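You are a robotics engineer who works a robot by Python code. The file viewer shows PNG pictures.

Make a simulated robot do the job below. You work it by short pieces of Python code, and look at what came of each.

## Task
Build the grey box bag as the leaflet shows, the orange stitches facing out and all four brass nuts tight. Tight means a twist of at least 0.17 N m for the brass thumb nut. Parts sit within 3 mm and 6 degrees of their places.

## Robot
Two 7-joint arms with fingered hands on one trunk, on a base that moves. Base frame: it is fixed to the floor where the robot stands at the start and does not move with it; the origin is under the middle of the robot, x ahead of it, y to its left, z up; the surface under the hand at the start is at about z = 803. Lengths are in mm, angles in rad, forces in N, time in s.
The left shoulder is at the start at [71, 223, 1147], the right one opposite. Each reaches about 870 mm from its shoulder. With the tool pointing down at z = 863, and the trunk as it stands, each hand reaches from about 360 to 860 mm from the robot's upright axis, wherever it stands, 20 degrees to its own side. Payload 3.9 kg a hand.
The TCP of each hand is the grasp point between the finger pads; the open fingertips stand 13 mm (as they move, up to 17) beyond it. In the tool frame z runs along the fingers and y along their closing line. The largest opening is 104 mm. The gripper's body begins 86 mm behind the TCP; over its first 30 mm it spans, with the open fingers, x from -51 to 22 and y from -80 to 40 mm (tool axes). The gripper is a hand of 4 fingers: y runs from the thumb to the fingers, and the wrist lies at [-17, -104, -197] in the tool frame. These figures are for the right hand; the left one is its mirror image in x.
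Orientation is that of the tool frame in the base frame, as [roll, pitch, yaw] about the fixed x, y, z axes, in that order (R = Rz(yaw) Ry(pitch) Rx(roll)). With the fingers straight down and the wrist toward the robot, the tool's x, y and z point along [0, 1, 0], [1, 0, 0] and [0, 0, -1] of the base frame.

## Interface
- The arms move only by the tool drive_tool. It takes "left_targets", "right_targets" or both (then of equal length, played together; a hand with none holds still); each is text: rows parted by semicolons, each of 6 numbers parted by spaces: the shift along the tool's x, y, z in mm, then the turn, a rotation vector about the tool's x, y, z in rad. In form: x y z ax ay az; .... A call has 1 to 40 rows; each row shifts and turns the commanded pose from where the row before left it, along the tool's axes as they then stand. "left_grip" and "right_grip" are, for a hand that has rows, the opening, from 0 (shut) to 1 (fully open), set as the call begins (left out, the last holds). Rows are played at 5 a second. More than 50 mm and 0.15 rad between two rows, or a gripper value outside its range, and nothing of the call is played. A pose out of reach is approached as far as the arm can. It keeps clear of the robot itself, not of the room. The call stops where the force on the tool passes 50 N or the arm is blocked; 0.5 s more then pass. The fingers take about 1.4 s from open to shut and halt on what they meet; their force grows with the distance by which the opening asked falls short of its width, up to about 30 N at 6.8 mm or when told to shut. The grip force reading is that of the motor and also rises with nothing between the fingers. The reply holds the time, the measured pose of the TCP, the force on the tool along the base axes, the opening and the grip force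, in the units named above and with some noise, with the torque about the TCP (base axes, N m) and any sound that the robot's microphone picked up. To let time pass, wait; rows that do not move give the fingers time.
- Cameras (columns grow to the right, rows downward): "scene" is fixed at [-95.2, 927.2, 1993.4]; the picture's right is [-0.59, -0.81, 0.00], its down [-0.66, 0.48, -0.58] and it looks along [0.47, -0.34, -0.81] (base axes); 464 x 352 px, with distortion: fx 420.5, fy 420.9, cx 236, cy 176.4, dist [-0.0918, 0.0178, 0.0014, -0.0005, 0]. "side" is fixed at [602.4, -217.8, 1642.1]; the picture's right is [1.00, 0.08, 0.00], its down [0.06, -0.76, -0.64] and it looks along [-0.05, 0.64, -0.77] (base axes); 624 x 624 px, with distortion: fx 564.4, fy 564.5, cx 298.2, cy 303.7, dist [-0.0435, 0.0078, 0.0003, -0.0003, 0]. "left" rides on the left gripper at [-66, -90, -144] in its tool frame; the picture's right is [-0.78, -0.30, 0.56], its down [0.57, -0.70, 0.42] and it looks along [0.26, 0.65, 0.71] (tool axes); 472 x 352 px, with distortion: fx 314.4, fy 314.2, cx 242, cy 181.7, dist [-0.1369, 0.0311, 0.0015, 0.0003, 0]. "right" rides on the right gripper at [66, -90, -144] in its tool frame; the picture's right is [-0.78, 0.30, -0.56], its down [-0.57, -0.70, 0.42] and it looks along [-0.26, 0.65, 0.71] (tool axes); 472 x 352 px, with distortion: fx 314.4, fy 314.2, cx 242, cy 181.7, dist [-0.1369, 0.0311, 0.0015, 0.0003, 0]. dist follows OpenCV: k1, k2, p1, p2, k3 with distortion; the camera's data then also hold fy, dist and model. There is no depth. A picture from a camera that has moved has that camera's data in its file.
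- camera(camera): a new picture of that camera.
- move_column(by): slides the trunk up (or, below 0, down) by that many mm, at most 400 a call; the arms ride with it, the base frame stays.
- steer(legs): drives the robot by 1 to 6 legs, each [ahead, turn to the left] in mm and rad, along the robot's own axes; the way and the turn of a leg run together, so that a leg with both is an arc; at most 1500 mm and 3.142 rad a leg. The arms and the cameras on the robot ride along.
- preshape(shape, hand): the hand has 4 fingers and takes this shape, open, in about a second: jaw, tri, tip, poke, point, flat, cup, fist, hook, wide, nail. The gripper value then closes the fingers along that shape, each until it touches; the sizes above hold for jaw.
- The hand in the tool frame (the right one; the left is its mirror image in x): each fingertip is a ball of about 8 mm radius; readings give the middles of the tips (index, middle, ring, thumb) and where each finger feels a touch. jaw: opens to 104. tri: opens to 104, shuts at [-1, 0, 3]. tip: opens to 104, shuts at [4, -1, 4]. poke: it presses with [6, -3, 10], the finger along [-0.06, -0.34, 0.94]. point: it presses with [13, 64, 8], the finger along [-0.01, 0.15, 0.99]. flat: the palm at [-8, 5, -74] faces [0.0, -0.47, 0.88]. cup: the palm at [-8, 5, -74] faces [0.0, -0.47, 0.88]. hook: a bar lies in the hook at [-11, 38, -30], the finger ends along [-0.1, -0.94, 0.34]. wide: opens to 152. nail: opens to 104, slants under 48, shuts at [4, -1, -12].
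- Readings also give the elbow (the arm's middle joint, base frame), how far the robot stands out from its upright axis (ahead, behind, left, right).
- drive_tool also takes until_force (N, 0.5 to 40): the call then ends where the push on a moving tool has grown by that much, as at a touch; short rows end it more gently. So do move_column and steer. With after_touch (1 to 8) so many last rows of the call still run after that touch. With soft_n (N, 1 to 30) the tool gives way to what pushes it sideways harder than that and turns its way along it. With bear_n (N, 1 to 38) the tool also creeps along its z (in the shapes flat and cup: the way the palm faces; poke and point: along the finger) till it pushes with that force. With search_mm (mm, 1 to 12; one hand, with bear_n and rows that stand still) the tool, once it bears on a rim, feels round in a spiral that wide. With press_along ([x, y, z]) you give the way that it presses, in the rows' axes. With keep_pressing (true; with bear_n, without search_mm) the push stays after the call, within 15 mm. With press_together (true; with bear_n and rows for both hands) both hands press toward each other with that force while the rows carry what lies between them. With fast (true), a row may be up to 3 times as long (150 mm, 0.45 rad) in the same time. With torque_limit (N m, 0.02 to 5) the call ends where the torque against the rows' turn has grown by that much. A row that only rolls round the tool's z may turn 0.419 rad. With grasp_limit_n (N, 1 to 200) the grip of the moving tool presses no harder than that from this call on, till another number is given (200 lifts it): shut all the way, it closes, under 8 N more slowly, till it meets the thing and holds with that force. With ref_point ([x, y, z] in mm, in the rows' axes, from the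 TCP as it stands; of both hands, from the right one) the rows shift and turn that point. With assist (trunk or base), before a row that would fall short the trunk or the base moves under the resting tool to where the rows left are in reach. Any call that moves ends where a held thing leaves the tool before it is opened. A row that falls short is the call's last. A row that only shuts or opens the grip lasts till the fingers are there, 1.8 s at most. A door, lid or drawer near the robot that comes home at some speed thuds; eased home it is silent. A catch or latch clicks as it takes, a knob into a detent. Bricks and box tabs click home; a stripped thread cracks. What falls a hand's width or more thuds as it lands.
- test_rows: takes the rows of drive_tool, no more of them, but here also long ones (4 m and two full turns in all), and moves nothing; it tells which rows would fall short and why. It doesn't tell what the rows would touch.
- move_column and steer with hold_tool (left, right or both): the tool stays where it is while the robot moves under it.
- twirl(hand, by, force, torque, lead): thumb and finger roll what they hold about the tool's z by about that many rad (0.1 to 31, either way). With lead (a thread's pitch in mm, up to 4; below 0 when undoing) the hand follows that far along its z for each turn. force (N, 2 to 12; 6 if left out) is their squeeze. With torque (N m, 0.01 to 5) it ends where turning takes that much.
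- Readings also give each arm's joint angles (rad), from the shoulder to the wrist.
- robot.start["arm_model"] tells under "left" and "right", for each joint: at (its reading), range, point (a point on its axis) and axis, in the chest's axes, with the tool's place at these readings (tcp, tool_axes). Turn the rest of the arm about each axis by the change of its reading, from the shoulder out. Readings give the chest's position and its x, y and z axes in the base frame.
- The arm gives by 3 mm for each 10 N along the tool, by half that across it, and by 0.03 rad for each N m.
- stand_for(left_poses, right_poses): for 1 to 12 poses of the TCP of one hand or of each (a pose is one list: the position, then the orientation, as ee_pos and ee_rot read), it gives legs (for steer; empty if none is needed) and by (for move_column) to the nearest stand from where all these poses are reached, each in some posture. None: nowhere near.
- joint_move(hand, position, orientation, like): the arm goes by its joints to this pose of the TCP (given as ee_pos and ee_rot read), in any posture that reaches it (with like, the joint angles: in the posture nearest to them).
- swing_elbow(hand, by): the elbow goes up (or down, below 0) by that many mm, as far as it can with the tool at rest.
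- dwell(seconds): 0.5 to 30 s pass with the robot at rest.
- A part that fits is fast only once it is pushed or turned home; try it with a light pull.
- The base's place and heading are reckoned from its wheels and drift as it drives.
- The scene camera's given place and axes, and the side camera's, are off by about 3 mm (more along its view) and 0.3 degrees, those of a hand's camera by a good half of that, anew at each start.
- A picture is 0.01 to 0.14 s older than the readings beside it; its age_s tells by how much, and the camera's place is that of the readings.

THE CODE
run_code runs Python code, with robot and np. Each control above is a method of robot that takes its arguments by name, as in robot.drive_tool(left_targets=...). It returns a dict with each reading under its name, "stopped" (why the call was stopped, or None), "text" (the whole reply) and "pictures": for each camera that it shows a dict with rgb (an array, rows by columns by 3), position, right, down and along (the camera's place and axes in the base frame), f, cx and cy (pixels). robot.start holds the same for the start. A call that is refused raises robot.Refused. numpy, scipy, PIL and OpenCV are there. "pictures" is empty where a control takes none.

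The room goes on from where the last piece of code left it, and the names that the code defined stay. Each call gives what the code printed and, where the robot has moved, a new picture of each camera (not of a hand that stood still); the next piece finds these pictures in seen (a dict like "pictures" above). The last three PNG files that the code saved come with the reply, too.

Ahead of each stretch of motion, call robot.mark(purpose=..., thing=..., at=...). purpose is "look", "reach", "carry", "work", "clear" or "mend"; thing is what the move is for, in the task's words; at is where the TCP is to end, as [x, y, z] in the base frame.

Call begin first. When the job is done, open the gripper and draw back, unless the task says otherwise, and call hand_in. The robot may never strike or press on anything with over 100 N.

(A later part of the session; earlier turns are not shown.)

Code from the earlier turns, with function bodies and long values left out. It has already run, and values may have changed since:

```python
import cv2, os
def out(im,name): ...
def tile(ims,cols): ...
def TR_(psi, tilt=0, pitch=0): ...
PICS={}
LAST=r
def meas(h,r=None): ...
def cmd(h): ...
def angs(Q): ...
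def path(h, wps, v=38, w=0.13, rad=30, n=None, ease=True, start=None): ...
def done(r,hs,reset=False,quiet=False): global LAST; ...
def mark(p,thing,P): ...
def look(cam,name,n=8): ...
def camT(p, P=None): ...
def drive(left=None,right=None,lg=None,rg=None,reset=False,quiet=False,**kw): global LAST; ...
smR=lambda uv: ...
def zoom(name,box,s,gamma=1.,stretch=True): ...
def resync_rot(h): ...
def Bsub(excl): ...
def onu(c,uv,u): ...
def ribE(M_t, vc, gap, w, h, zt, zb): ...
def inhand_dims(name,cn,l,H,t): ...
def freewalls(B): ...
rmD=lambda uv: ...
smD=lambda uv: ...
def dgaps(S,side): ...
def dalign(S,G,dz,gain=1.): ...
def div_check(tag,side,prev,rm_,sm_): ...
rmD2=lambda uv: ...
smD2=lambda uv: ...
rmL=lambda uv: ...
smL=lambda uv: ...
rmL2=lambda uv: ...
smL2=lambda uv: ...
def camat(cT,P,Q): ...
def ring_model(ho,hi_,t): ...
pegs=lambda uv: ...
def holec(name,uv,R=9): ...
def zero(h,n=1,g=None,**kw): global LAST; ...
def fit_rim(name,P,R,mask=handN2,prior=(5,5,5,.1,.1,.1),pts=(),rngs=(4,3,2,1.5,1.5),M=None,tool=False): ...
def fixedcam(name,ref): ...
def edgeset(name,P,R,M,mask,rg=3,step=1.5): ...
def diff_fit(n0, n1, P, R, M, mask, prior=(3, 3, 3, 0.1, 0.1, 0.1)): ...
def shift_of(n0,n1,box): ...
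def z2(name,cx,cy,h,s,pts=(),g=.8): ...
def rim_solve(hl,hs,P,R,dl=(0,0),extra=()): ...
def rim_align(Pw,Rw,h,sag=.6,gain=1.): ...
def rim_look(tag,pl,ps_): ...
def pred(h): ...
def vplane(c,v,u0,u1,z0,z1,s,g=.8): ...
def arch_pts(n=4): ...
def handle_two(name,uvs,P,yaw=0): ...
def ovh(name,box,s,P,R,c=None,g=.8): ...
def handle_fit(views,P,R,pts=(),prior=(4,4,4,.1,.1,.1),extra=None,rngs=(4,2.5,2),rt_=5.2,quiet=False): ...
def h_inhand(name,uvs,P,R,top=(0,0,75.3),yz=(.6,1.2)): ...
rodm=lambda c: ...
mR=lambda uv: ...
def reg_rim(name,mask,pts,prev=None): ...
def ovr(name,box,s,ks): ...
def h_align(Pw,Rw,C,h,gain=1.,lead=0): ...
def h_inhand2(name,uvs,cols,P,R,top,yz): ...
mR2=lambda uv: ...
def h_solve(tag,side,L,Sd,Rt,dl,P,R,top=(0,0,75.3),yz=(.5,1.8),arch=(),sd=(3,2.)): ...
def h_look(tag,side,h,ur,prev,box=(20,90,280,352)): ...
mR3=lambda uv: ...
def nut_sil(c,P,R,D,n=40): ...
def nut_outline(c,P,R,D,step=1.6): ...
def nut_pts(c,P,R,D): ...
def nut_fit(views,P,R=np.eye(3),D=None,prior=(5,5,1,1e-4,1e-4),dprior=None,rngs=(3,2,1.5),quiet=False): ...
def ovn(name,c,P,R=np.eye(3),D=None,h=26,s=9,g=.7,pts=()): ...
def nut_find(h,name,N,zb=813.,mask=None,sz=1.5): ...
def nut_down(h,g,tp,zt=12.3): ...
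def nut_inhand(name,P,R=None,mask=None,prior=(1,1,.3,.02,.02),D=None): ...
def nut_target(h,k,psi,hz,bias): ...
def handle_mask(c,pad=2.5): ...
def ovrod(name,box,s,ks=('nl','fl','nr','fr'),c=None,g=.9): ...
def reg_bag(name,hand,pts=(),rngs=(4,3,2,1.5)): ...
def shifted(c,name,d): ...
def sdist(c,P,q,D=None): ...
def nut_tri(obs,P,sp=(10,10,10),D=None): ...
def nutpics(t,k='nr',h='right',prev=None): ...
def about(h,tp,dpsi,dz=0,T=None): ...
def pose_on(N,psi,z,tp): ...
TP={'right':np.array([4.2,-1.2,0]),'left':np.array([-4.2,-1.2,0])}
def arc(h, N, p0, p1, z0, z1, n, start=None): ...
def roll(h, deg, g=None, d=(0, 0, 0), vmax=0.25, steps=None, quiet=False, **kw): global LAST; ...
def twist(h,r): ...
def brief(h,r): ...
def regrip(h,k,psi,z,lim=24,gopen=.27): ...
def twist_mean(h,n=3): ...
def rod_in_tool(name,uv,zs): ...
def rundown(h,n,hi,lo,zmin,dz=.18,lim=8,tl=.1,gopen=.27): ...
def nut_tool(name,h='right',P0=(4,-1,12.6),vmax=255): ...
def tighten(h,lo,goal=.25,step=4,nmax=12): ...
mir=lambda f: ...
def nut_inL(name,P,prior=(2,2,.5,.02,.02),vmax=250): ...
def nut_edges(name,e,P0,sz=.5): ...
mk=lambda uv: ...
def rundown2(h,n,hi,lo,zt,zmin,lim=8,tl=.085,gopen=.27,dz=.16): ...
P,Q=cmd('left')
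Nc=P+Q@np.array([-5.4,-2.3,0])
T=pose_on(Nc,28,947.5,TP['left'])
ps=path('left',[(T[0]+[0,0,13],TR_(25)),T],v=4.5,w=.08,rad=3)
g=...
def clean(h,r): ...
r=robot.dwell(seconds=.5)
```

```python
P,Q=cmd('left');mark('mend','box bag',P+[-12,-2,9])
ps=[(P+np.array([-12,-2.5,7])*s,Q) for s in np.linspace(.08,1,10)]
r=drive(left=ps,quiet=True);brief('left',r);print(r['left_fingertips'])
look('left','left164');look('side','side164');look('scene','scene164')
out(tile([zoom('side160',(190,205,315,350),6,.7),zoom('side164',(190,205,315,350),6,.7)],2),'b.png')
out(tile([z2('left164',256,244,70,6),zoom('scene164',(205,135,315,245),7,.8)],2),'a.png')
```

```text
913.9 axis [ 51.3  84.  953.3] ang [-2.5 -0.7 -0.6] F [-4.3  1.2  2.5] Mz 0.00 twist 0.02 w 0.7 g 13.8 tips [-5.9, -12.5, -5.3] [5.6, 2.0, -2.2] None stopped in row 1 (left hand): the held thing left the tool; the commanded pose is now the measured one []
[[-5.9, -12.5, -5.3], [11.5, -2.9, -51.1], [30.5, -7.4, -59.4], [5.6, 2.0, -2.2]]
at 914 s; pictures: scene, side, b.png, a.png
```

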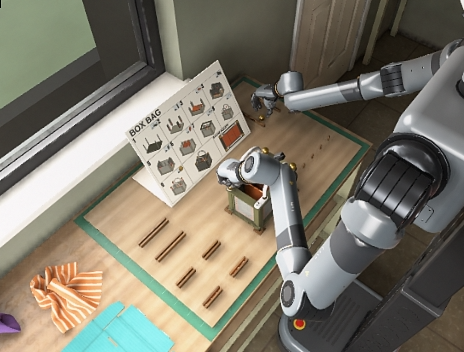

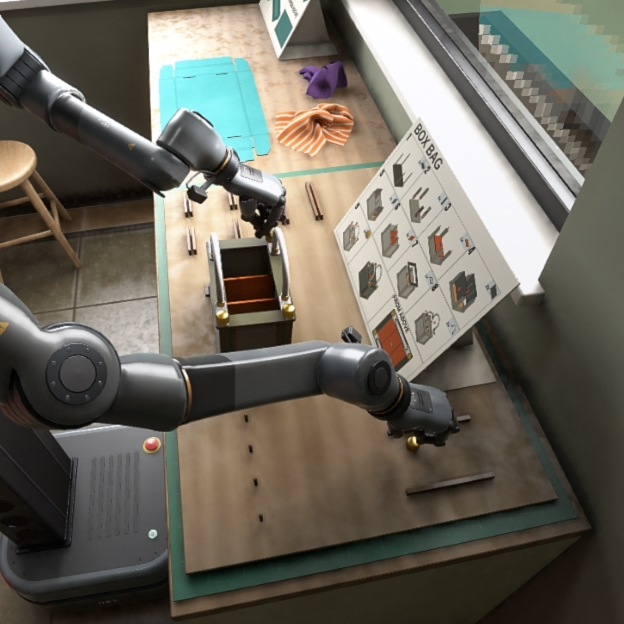

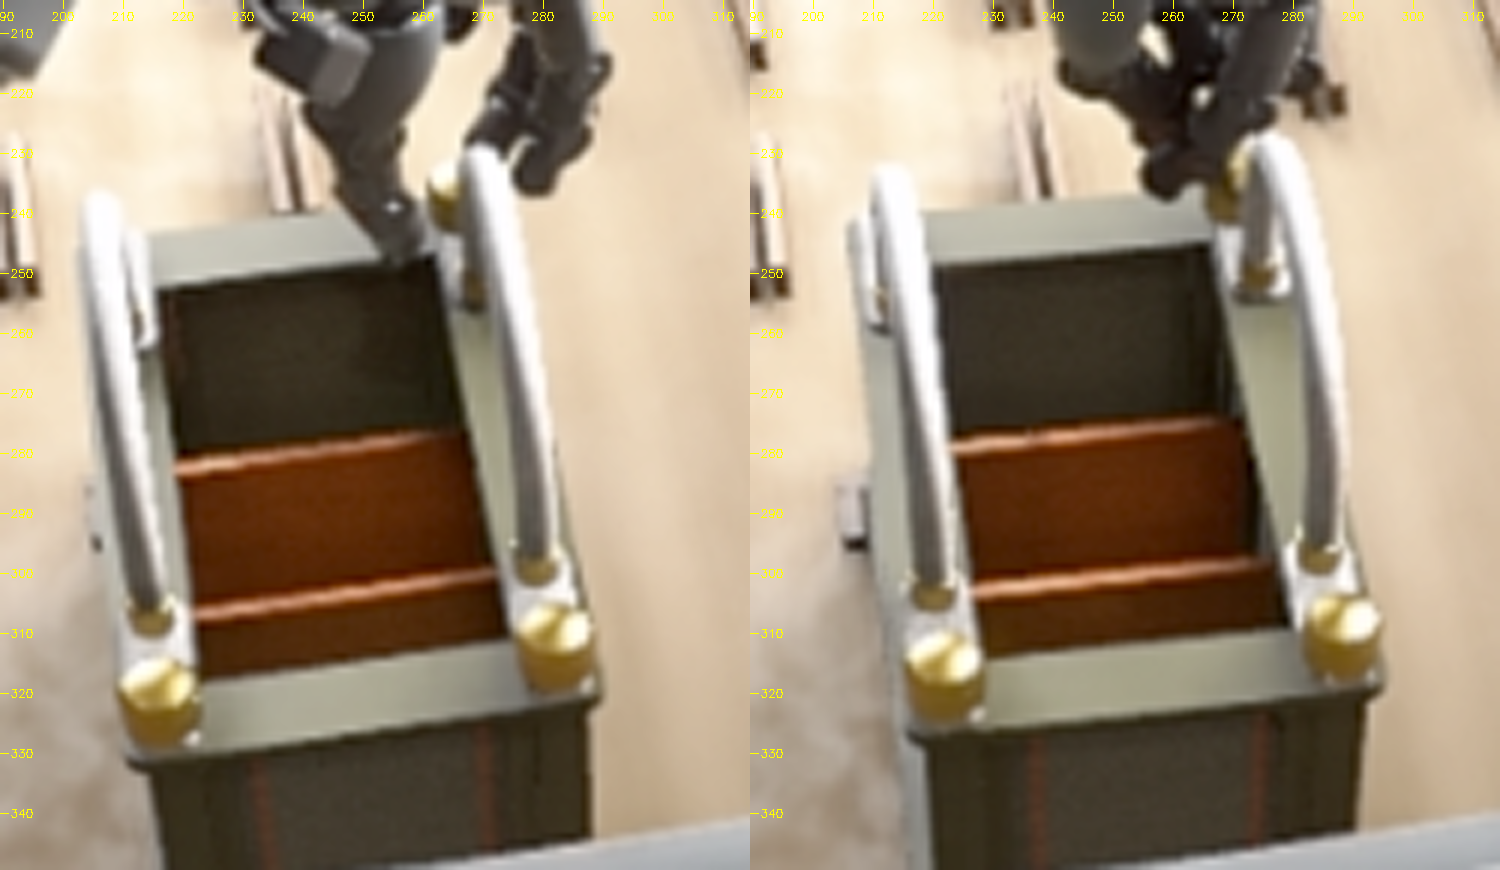

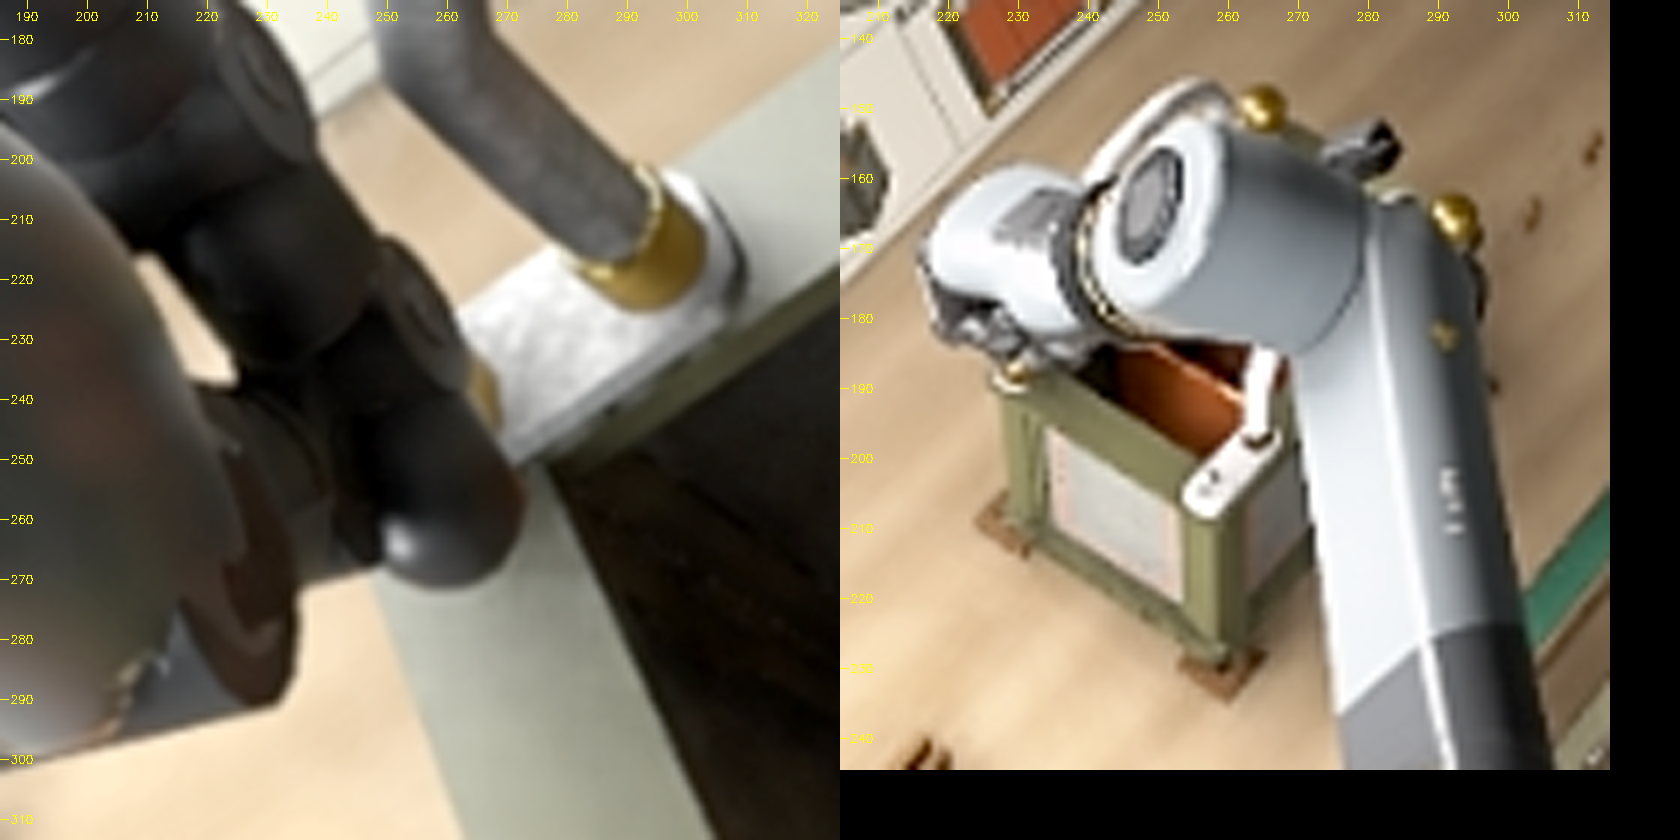

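```python
P,Q=cmd('left');mark('mend','box bag',P+[-13,-1,4])
ps=[(P+np.array([-13,-1,3])*s,Q) for s in np.linspace(.08,1,10)]
r=drive(left=ps,quiet=True);brief('left',r);print(r['left_fingertips'])
look('left','left165');look('side','side165');look('scene','scene165')
out(tile([zoom('side160',(190,205,315,350),6,.7),zoom('side165',(190,205,315,350),6,.7)],2),'b.png')
out(tile([z2('left165',256,244,70,6),zoom('scene165',(205,135,315,245),7,.8)],2),'a.png')
```

```text
917.2 axis [ 40.7  82.3 954.5] ang [-2.2 -0.5 -0.6] F [-1.2  0.9  0.4] Mz 0.01 twist 0.02 w 0.0 g 20.5 tips [-5.8, -10.2, -1.6] [4.0, 2.0, -0.8] None  []
[[-5.8, -10.2, -1.6], [10.1, -3.4, -53.9], [30.4, -5.1, -61.7], [4.0, 2.0, -0.8]]
at 917 s; pictures: scene, left, side, b.png, a.png
```

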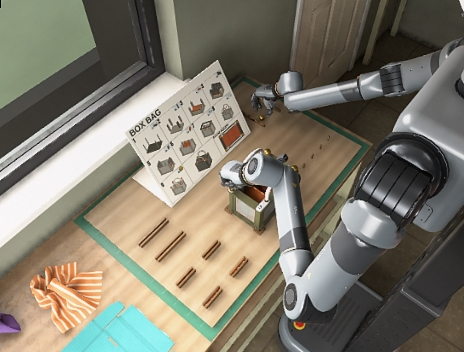

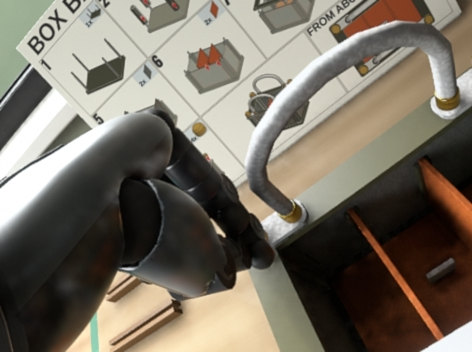

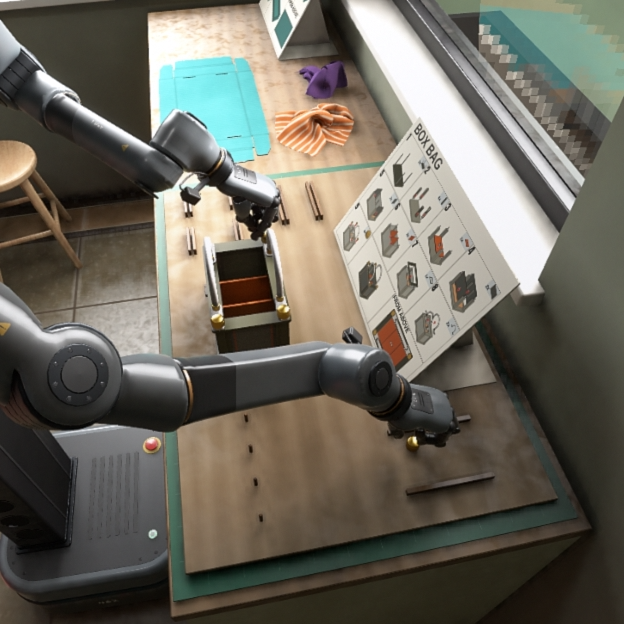

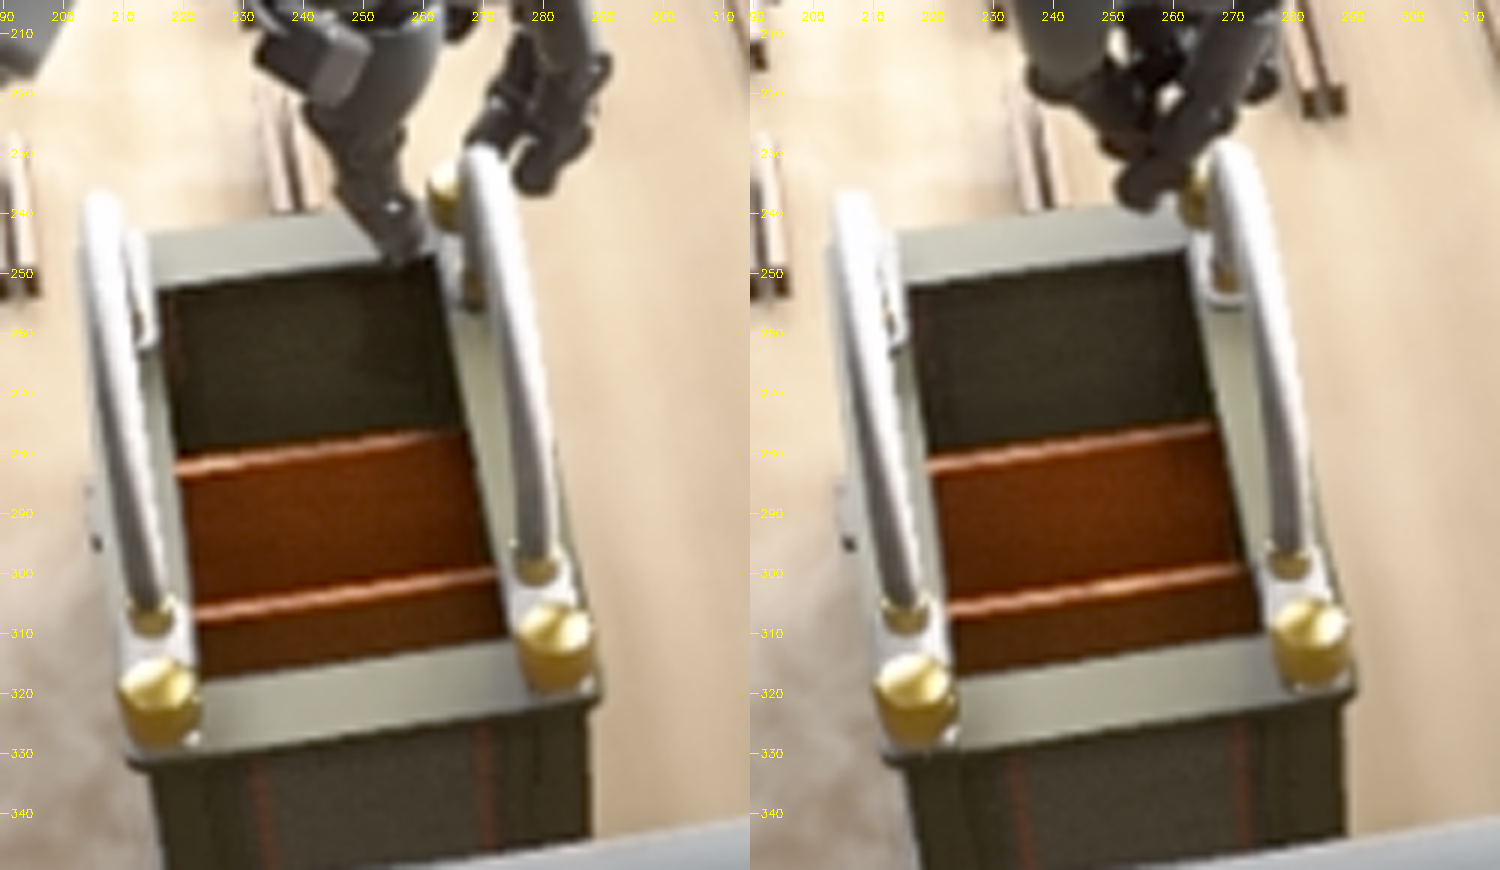

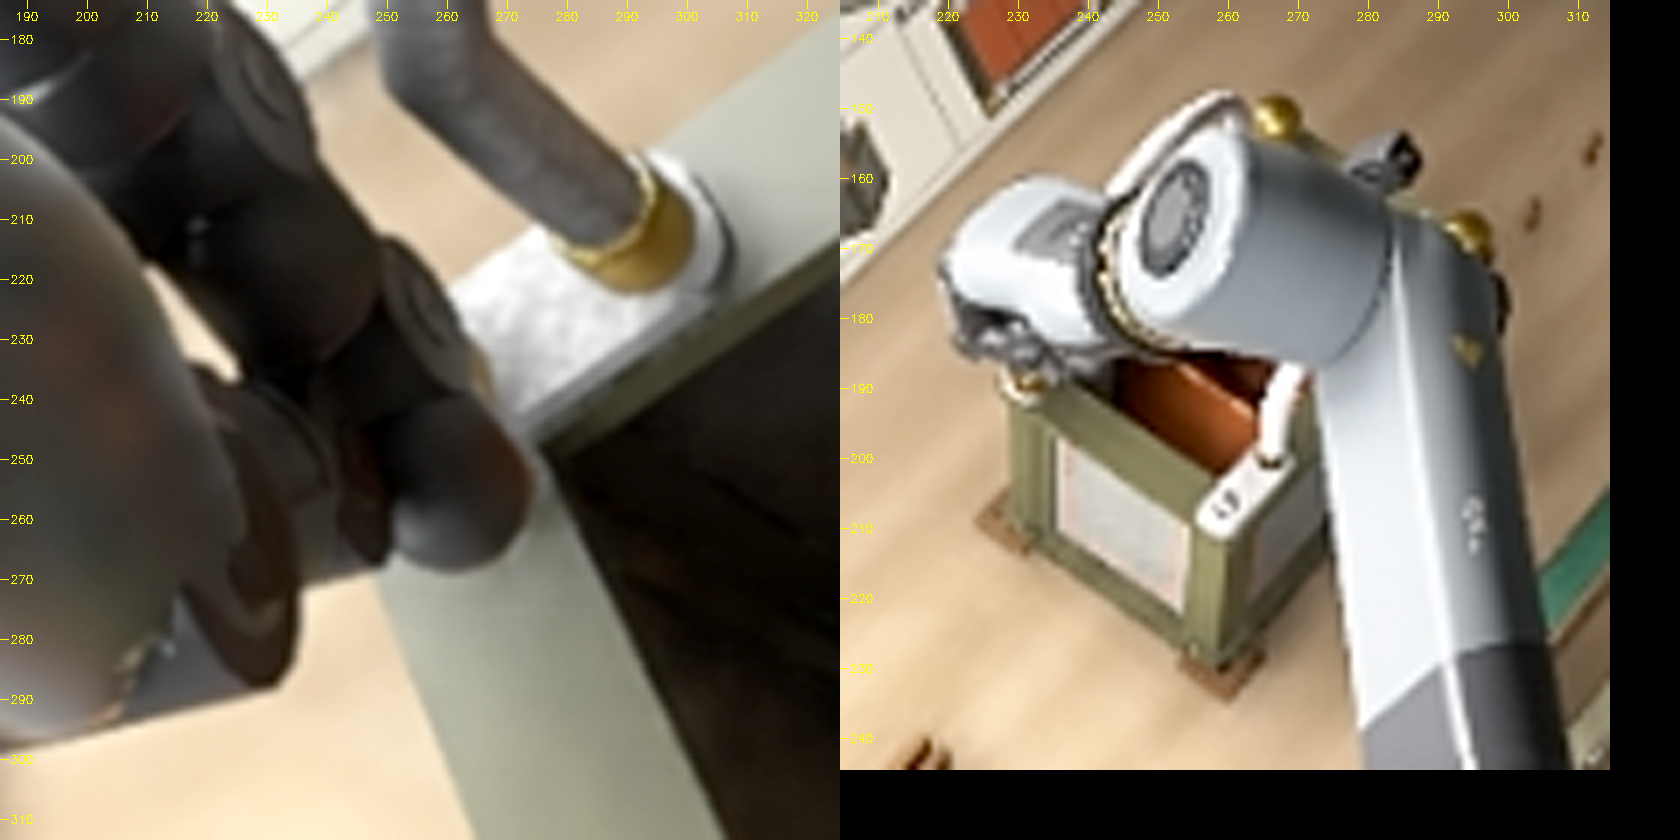

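```python
P,Q=cmd('left');TP['left']=np.array([1.2,.6,0]);print(P,meas('left')[0])
T=pose_on(np.array([52.,86.]),14,970.5,TP['left']);mark('mend','brass nut',T[0])
r=drive(left=path('left',[(P+[-1,0,11],Q),T],v=7,w=.08,rad=5),quiet=True);brief('left',r)
r=robot.preshape(shape='tri',hand='left');done(r,['left'],quiet=True);print(r['left_fingertips'])
look('left','left166');look('side','side166');look('scene','scene166')
g=nut_fit([(camT(PICS['left166']),None,1)],np.array([0,0,meas('left')[0][2]-936.5]),np.diag([1.,-1,-1]),prior=(3,3,.5,1e-3,1e-3),rngs=(6,5,4,3,2,1.5))
out(tile([ovn('left166',camT(PICS['left166']),*g[:2],h=60,s=6),zoom('scene166',(205,135,315,245),7,.8)],2),'a.png');print(meas('left')[0]+meas('left')[1]@g[0],cmd('left')[0],meas('left')[0])
```

```text
[ 39.63  86.45 956.3 ] [ 42.07  85.71 954.5 ]
919.3 axis [ 55.   84.7 970. ] ang [14.3  0.3  0.4] F [-0.5  0.1  0.7] Mz -0.01 twist -0.01 w 0.0 g 27.4 tips [-6.5, -11.7, -2.8] [5.3, 4.2, -3.0] None  []
[[-11.8, 52.7, 4.7], [10.9, 57.2, 3.8], [29.8, -6.0, -56.4], [1.8, -57.4, 1.7]]
nut [ 1.77  0.43 33.56] tilt [-0. -0.] D [10.45 10.    9.1  14.7 ] med [np.float64(0.99)] sd [0.27 0.32 0.48 0.06 0.06]
[ 54.39  85.26 936.44] [ 51.71  84.69 970.5 ] [ 54.7   83.34 970.  ]
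at 920 s; pictures: scene, left, side, a.png
```

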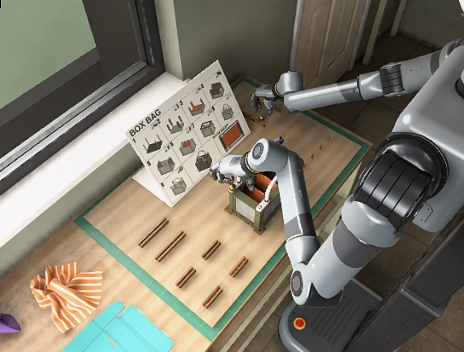

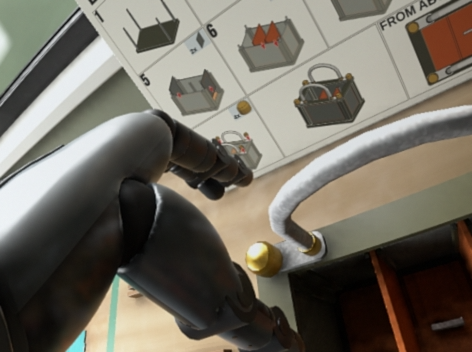

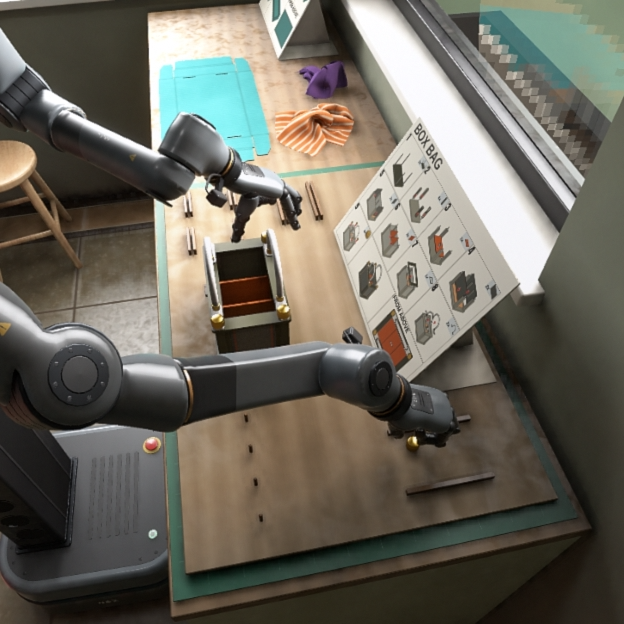

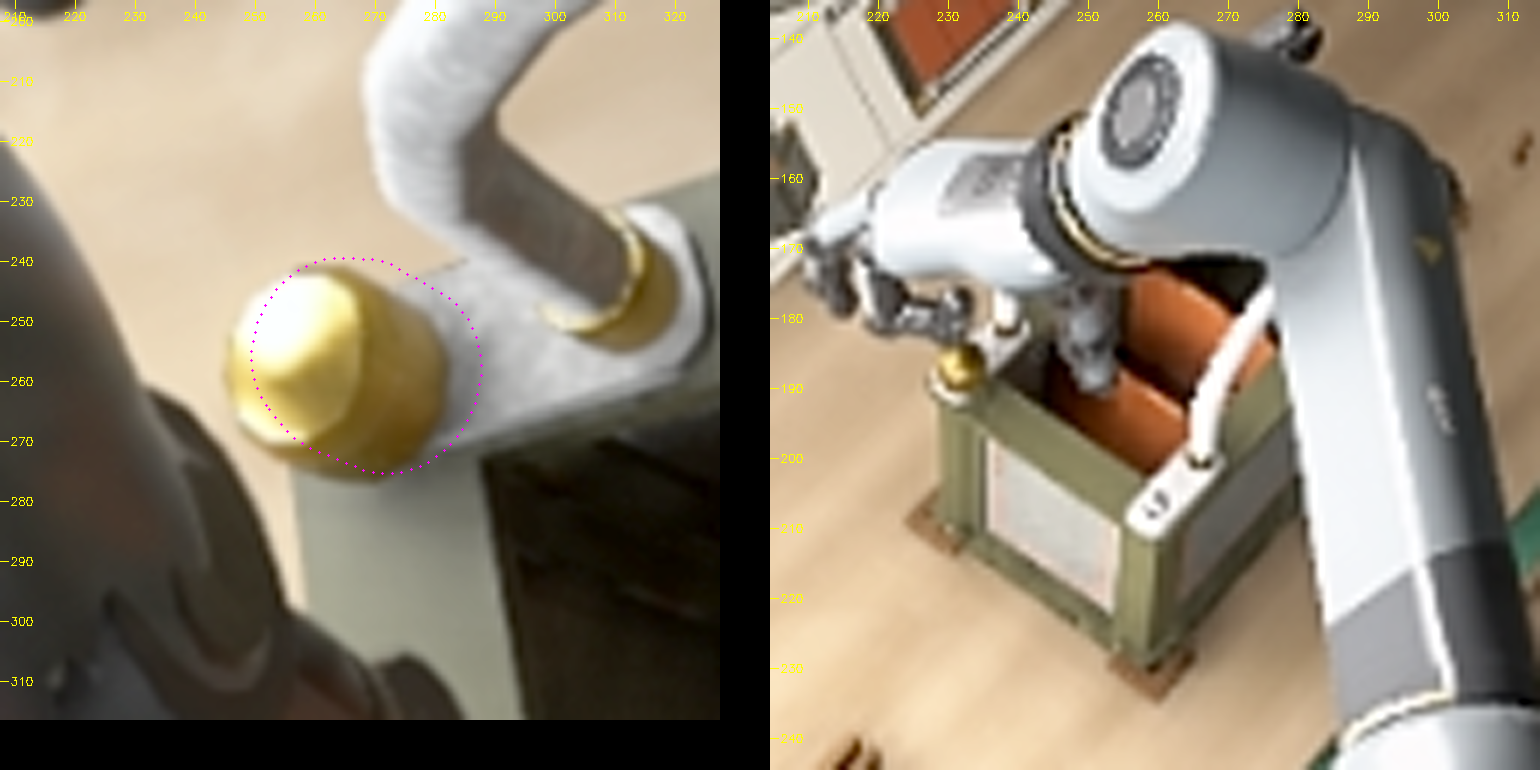

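```python
g=nut_fit([(camT(PICS['left166']),None,1)],np.array([4.9,.2,33.5]),np.diag([1.,-1,-1]),prior=(3,3,.5,1e-3,1e-3),rngs=(2.5,2,1.5))
P,Q=cmd('left');Nc=P+Q@(g[0]*[1,1,0]+[.7,1,0]);TP['left']=np.array([1.5,.6,0])
T=pose_on(Nc,34,P[2]-21.3,TP['left']);mark('mend','brass nut',T[0])
ps=path('left',[(T[0]+[0,0,13],TR_(30)),T],v=4.5,w=.08,rad=3)
r=drive(left=ps,lg=.28,until_force=2.5,quiet=True);brief('left',r)
assert not r['stopped']
look('left','left167')
g=nut_fit([(camT(PICS['left167']),lambda uv:(uv[:,1]<264)&((uv[:,0]<256)|(uv[:,1]>247)),1)],np.array([.8,-.4,meas('left')[0][2]-936.5]),np.diag([1.,-1,-1]),prior=(3,3,.3,1e-3,1e-3),rngs=(3,2,1.5))
out(tile([z2('left158',256,244,48,8),ovn('left167',camT(PICS['left167']),*g[:2],h=48,s=8)],2),'a.png')
```

```text
nut [ 5.3   1.01 33.53] tilt [-0. -0.] D [10.45 10.    9.1  14.7 ] med [np.float64(0.33)] sd [0.23 0.28 0.47 0.06 0.06]
922.5 axis [ 53.5  89.4 948.5] ang [34.   0.2  0.1] F [ 0.2 -0.5 -0.2] Mz 0.01 twist 0.01 w 29.3 g 0.0 tips [-9.3, 22.2, 4.9] [0.1, -22.8, 3.0] None  []
nut [ 0.36 -0.75 12.03] tilt [-0. -0.] D [10.45 10.    9.1  14.7 ] med [np.float64(0.39)] sd [0.22 0.26 0.29 0.06 0.06]
at 923 s; pictures: scene, left, side, a.png
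```

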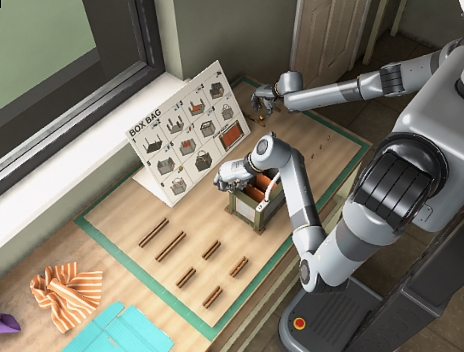

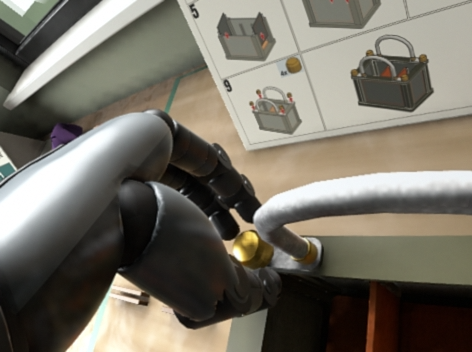

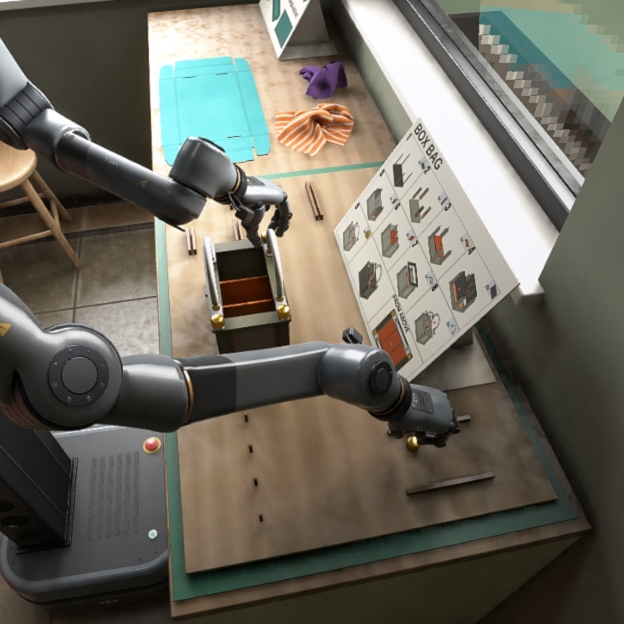

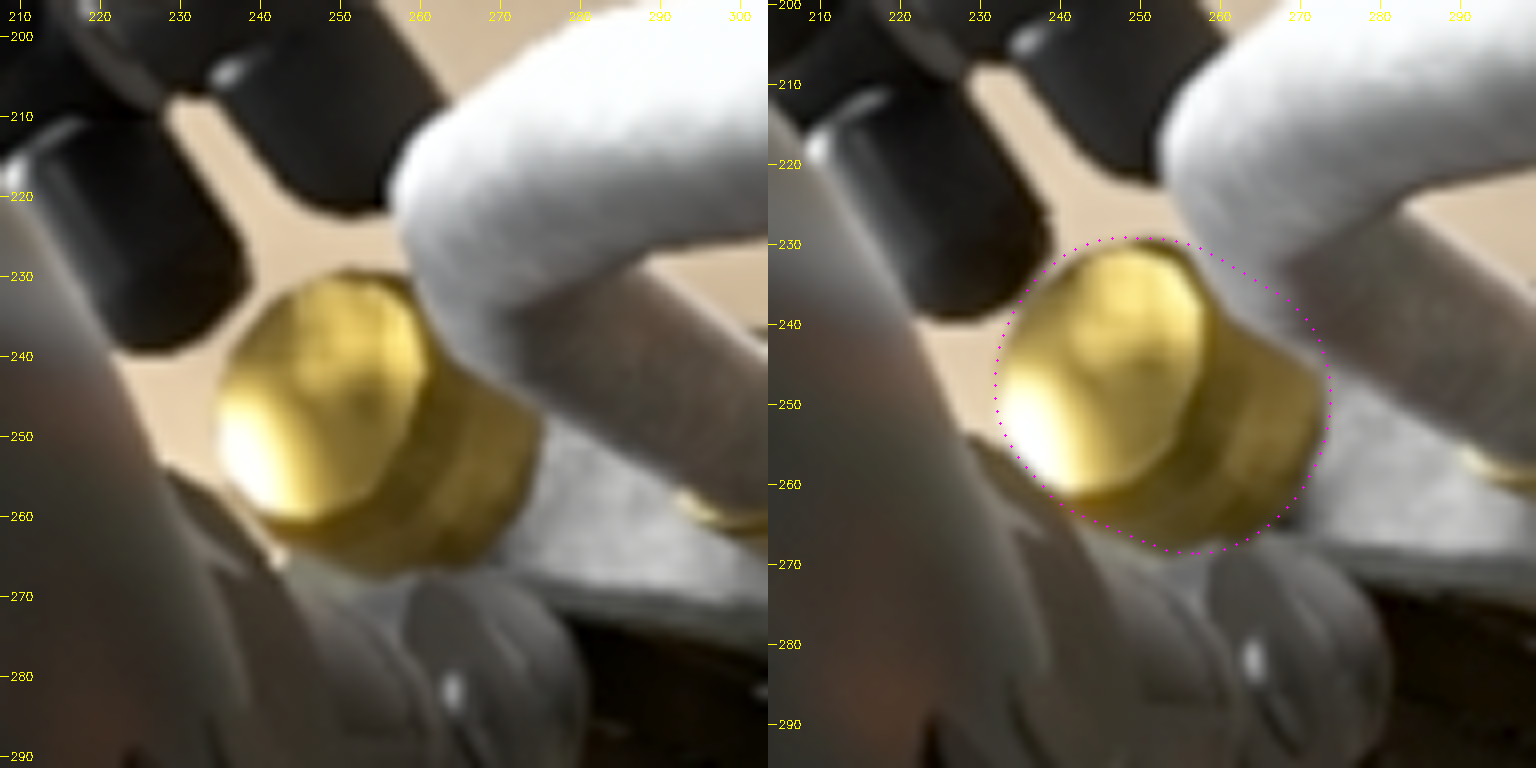

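```python
def tighten2(h,lo,goal=.24,first=12,step=5,nmax=8,fmax=7):
    ax=lambda r:(lambda P,Q:P+Q@TP[h])(*meas(h,r));a0=ax(LAST);tm=0;res='more'
    for i in range(nmax):
        s=first if i==0 else step
        psi=angs(cmd(h)[1])[0];psi=lo+((psi-lo+180)%360-180)
        if psi-s<lo or psi>lo+150:return 'range'
        r=roll(h,s,steps=[np.radians(s/2)]*2 if s>8 else [np.radians(s)]);t=twist(h,r)
        if r['stopped']:res='stop';break
        if t<tm-.075 or abs(ax(r)[2]-a0[2])>3 or np.linalg.norm((ax(r)-a0)[:2])>5:res='slip';break
        if np.linalg.norm(r[h+'_contact_force'])>fmax:res='force';break
        tm=max(tm,t)
        if t>=goal:return 'tight'
    else:return res
    zero(h,1,g=.28);return res
mark('work','brass nut',cmd('left')[0])
r=robot.drive_tool(left_targets='0 0 0 0 0 0',left_grip=0.,grasp_limit_n=200);done(r,['left'],quiet=True);brief('left',r)
if clean('left',r):print(tighten2('left',-13,goal=.24))
```

```text
924.0 axis [ 54.4  89.3 946.4] ang [34.2  0.2 -0. ] F [-0.6  0.6 -0.9] Mz -0.01 twist -0.01 w 12.7 g 29.8 tips [-8.2, 14.7, 4.2] [-0.1, -13.8, 1.8] [[-6.4, 11.5, 4.3], [7.9, 10.0, 2.3], None, [0.2, -9.2, 1.0]]  []
925.3 axis [ 54.8  91.4 947.5] ang [22.2  0.3  0.1] F [-0.8 -0.8 -1.2] Mz 0.05 twist 0.05 w 12.0 g 30.0 tips [-8.2, 14.7, 4.2] [-2.5, -13.7, 2.3] [[-5.2, 11.9, 4.4], [7.6, 8.6, 5.1], None, [-1.8, -9.9, 1.2]]  []
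926.1 axis [ 54.8  91.8 947.2] ang [17.6  0.3 -0.3] F [-3.1  1.  -1.9] Mz 0.14 twist 0.13 w 11.7 g 30.2 tips [-8.2, 14.7, 4.2] [-2.5, -13.7, 2.3] [[-5.0, 11.1, 3.2], [7.1, 8.7, 5.8], None, [-1.2, -9.2, 1.3]]  []
926.6 axis [ 54.8  91.8 947.1] ang [12.4  0.6 -0.3] F [-1.4  2.  -1.2] Mz 0.10 twist 0.10 w 11.7 g 29.4 tips [-8.2, 14.7, 4.2] [-1.2, -13.7, 2.2] [[-4.9, 10.5, 3.2], [7.4, 7.4, 6.5], None, [-1.6, -9.2, 0.4]]  []
927.2 axis [ 54.3  90.8 945.7] ang [ 7.4  0.3 -0. ] F [-1.9  0.9 -0.6] Mz 0.23 twist 0.23 w 11.3 g 30.1 tips [-8.2, 14.7, 4.2] [-1.2, -13.7, 2.2] [[-6.2, 10.8, 4.5], [6.6, 7.7, 6.8], None, [-1.4, -9.6, 1.0]]  []
927.8 axis [ 54.6  90.8 945.9] ang [2.3 0.4 0. ] F [-1.5  0.1 -0.9] Mz 0.17 twist 0.17 w 10.9 g 30.1 tips [-8.2, 14.7, 4.2] [-1.2, -13.7, 2.2] [[-5.4, 11.5, 3.0], [6.9, 7.7, 6.9], None, [0.1, -9.1, 0.8]]  []
928.6 axis [ 54.8  91.2 945.9] ang [-2.2  0.4  0.1] F [-1.2  3.9  0.3] Mz 0.29 twist 0.29 w 10.8 g 30.1 tips [-8.2, 14.7, 4.2] [-1.2, -13.7, 2.2] [[-6.2, 11.5, 2.8], [6.4, 7.9, 7.3], None, [-0.2, -8.7, 2.6]]  []
tight
at 929 s; pictures: scene, left, side
```

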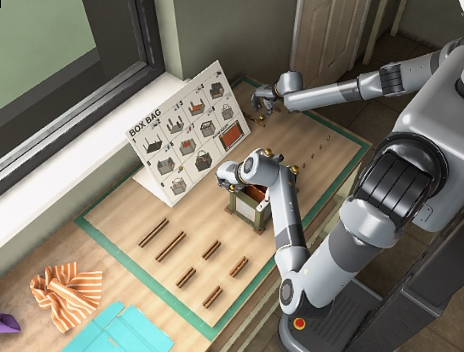

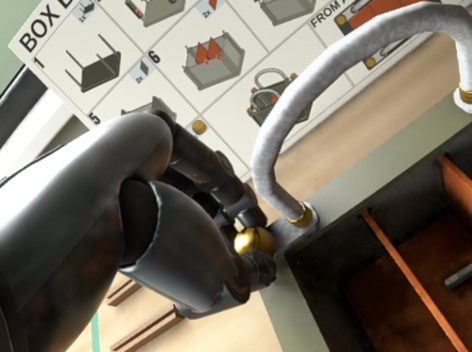

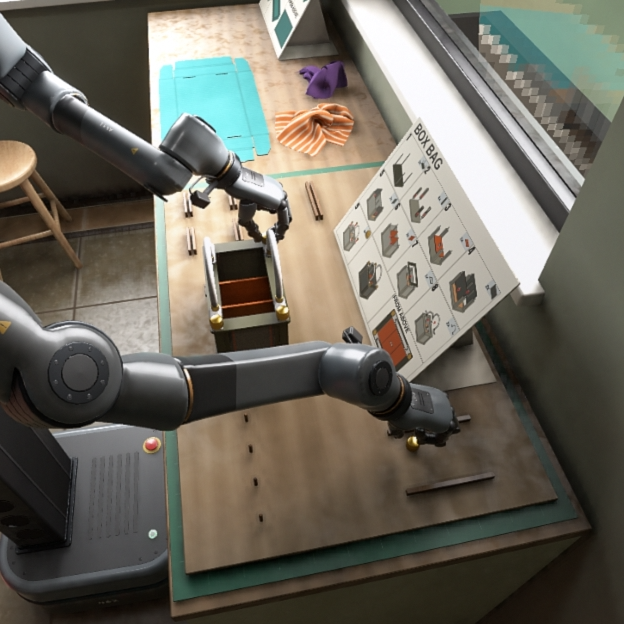

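```python
for i in range(4):
    r=robot.dwell(seconds=.5);done(r,['left'],quiet=True);brief('left',r)
print(r['left_fingertips'],r['left_mean force'])
look('left','left168')
def enh(name,cx,cy,h=26,s=12):
    f=PICS[name]['rgbf'][cy-h:cy+h,cx-h:cx+h].astype(np.float32);f=cv2.resize(f,None,fx=s,fy=s,interpolation=cv2.INTER_CUBIC);g=np.log(np.maximum(f,1).sum(2)+20)
    d=g-cv2.GaussianBlur(g,(0,0),s*1.6);im=np.clip(128+d*700,0,255).astype(np.uint8);return np.dstack([im]*3)
out(tile([enh('left158',255,248),enh('left159',254,247),enh('left160',253,248),enh('left167',253,249),enh('left162',257,245),enh('left168',253,246)],3),'a.png')
```

```text
929.1 axis [ 54.8  91.2 945.9] ang [-2.2  0.4  0.1] F [-1.6  3.7 -0.3] Mz 0.29 twist 0.29 w 10.8 g 30.2 tips [-8.2, 14.7, 4.2] [-1.2, -13.7, 2.2] [[-5.9, 10.2, 2.6], [7.1, 7.6, 7.2], None, [-0.8, -9.1, 1.7]]  []
929.6 axis [ 54.7  91.2 945.9] ang [-2.2  0.4  0.1] F [-0.6  4.1  0.8] Mz 0.24 twist 0.24 w 10.8 g 30.3 tips [-8.2, 14.7, 4.2] [-1.2, -13.7, 2.2] [[-6.5, 10.8, 2.6], [6.9, 8.5, 6.5], None, [0.7, -8.9, 1.2]]  []
930.1 axis [ 59.1  89.9 949. ] ang [-2.9  0.2 -0.2] F [6.9 5.3 3.2] Mz -0.03 twist -0.02 w 8.9 g 29.9 tips [-7.2, 2.1, -0.7] [7.9, 4.2, -5.3] [[-5.3, -1.8, -1.2], None, None, None]  []
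930.6 axis [ 59.9  89.1 950.1] ang [-2.9  0.1 -0.2] F [8.5 2.5 3.2] Mz 0.00 twist 0.01 w 2.6 g 29.7 tips [-6.7, 0.9, -0.2] [7.3, 4.7, -4.0] [[-4.2, -3.0, -0.7], None, None, None]  []
[[-6.7, 0.9, -0.2], [10.2, 9.7, 3.0], [29.5, -3.8, -63.5], [7.3, 4.7, -4.0]] [7.05, 5.59, 3.74]
at 931 s; pictures: scene, left, side, a.png
```

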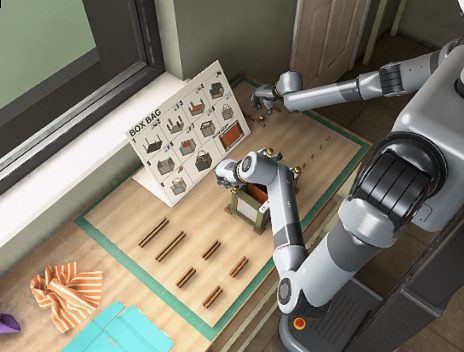

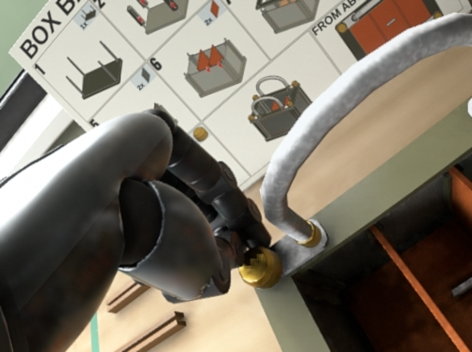

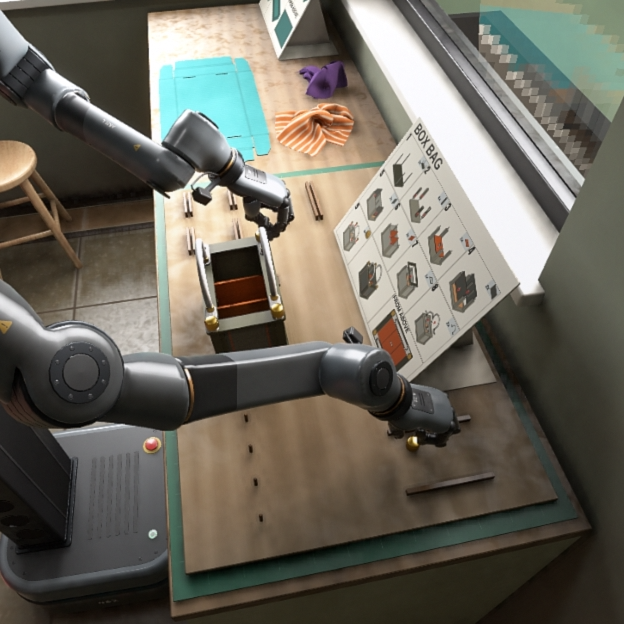

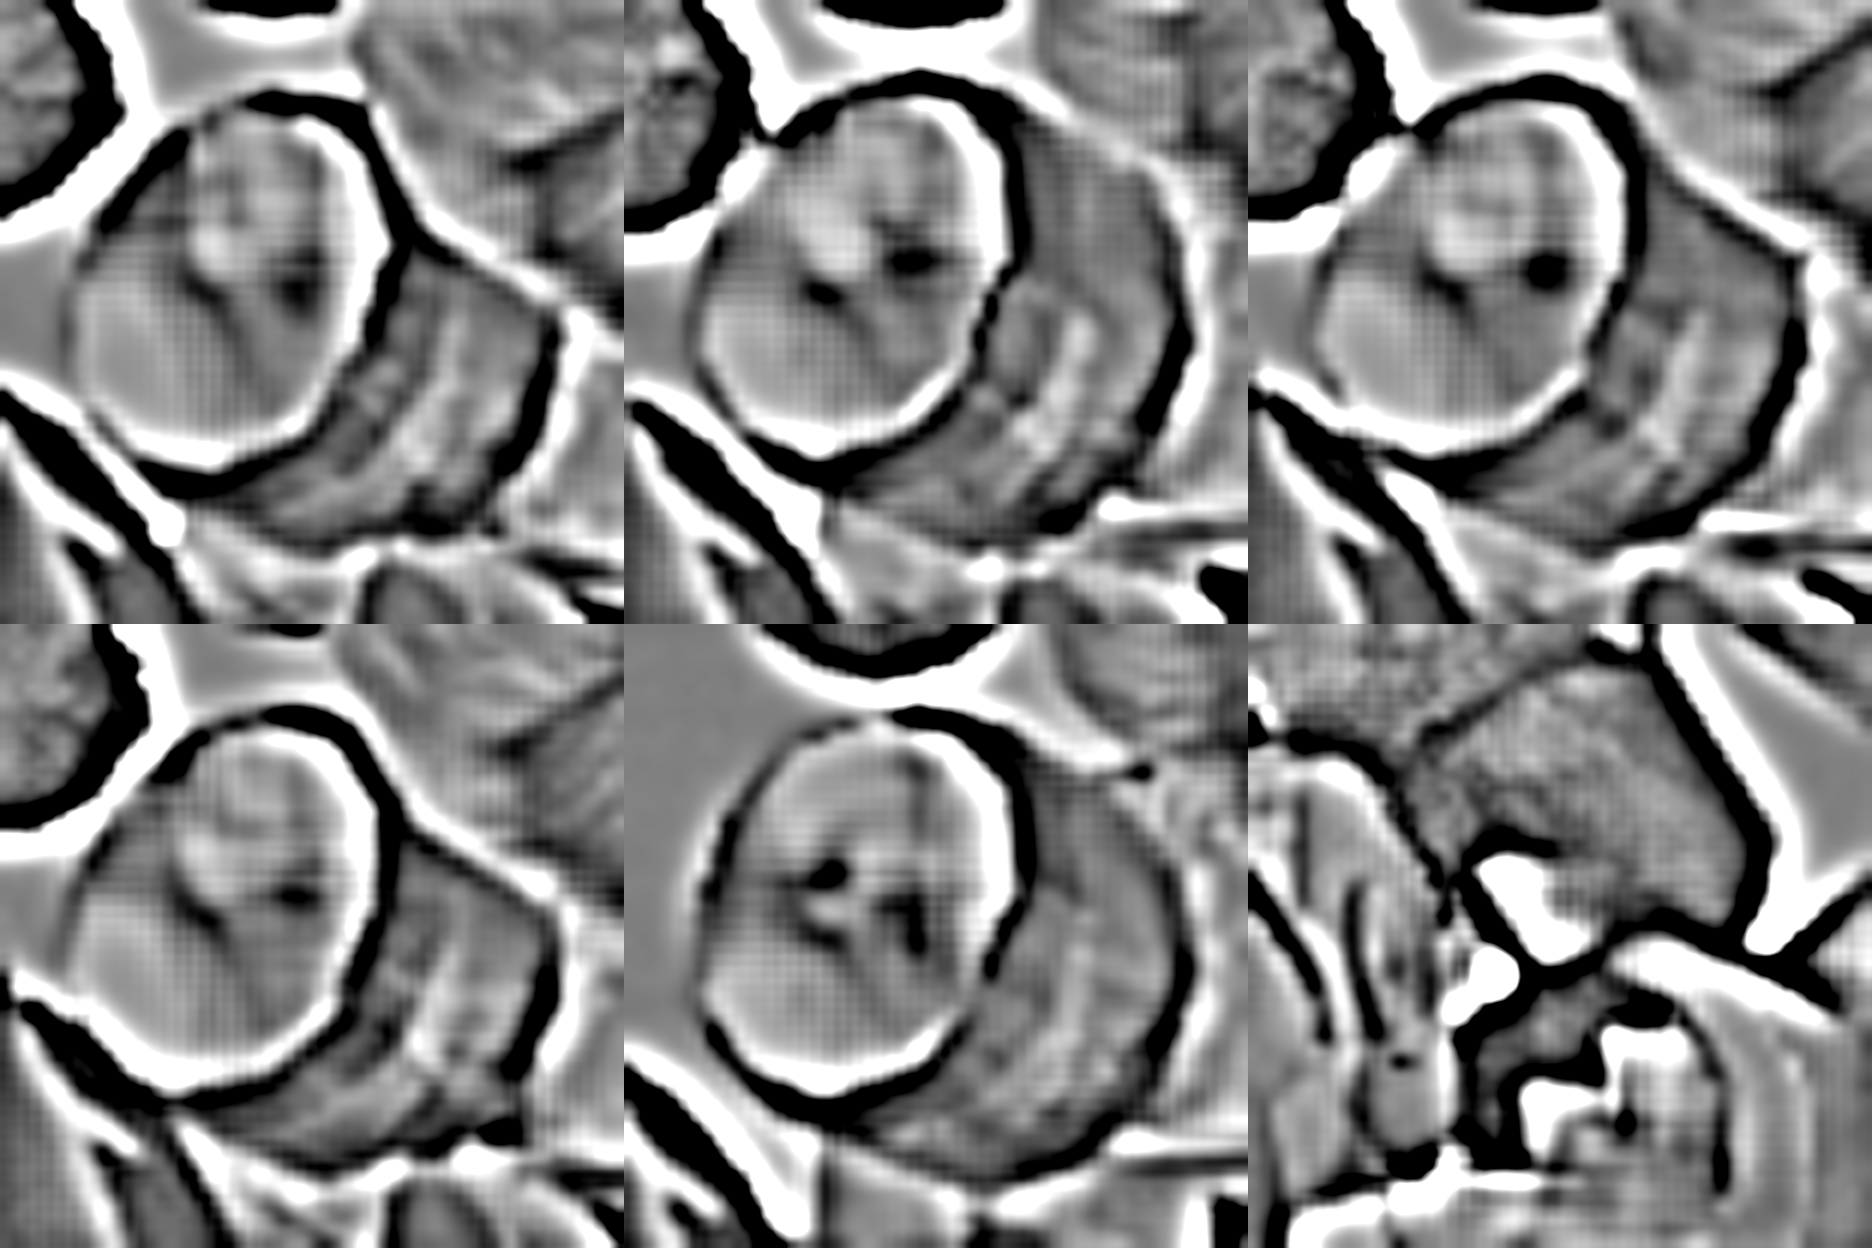

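```python
P,Q=cmd('left');print(P,meas('left')[0]);mark('mend','box bag',P+[20,4,4])
ps=[(P+np.array([21,5,4])*s,Q) for s in np.linspace(.07,1,13)]
r=drive(left=ps,quiet=True);brief('left',r);print(r['left_fingertips'])
look('left','left169');look('side','side169');look('scene','scene169')
out(tile([zoom('side165',(190,205,315,350),6,.7),zoom('side169',(190,205,315,350),6,.7)],2),'b.png')
out(tile([z2('left169',256,244,70,6),zoom('scene169',(205,135,315,245),7,.8)],2),'a.png')
```

```text
[ 51.53  89.53 949.2 ] [ 59.2   87.59 950.1 ]
932.1 axis [ 65.   88.3 949.6] ang [-3.  -0.1 -0.2] F [ 4.2 -0.  -0.4] Mz 0.03 twist 0.04 w 0.1 g 30.3 tips [-6.9, -1.4, -0.3] [5.9, 3.5, -3.3] [[-3.2, -4.1, -1.6], None, None, None] stopped in row 5 (left hand): the held thing left the tool; the commanded pose is now the measured one []
[[-6.9, -1.4, -0.3], [10.9, 7.6, 4.1], [29.5, -3.8, -63.5], [5.9, 3.5, -3.3]]
at 932 s; pictures: scene, left, side, b.png, a.png
```

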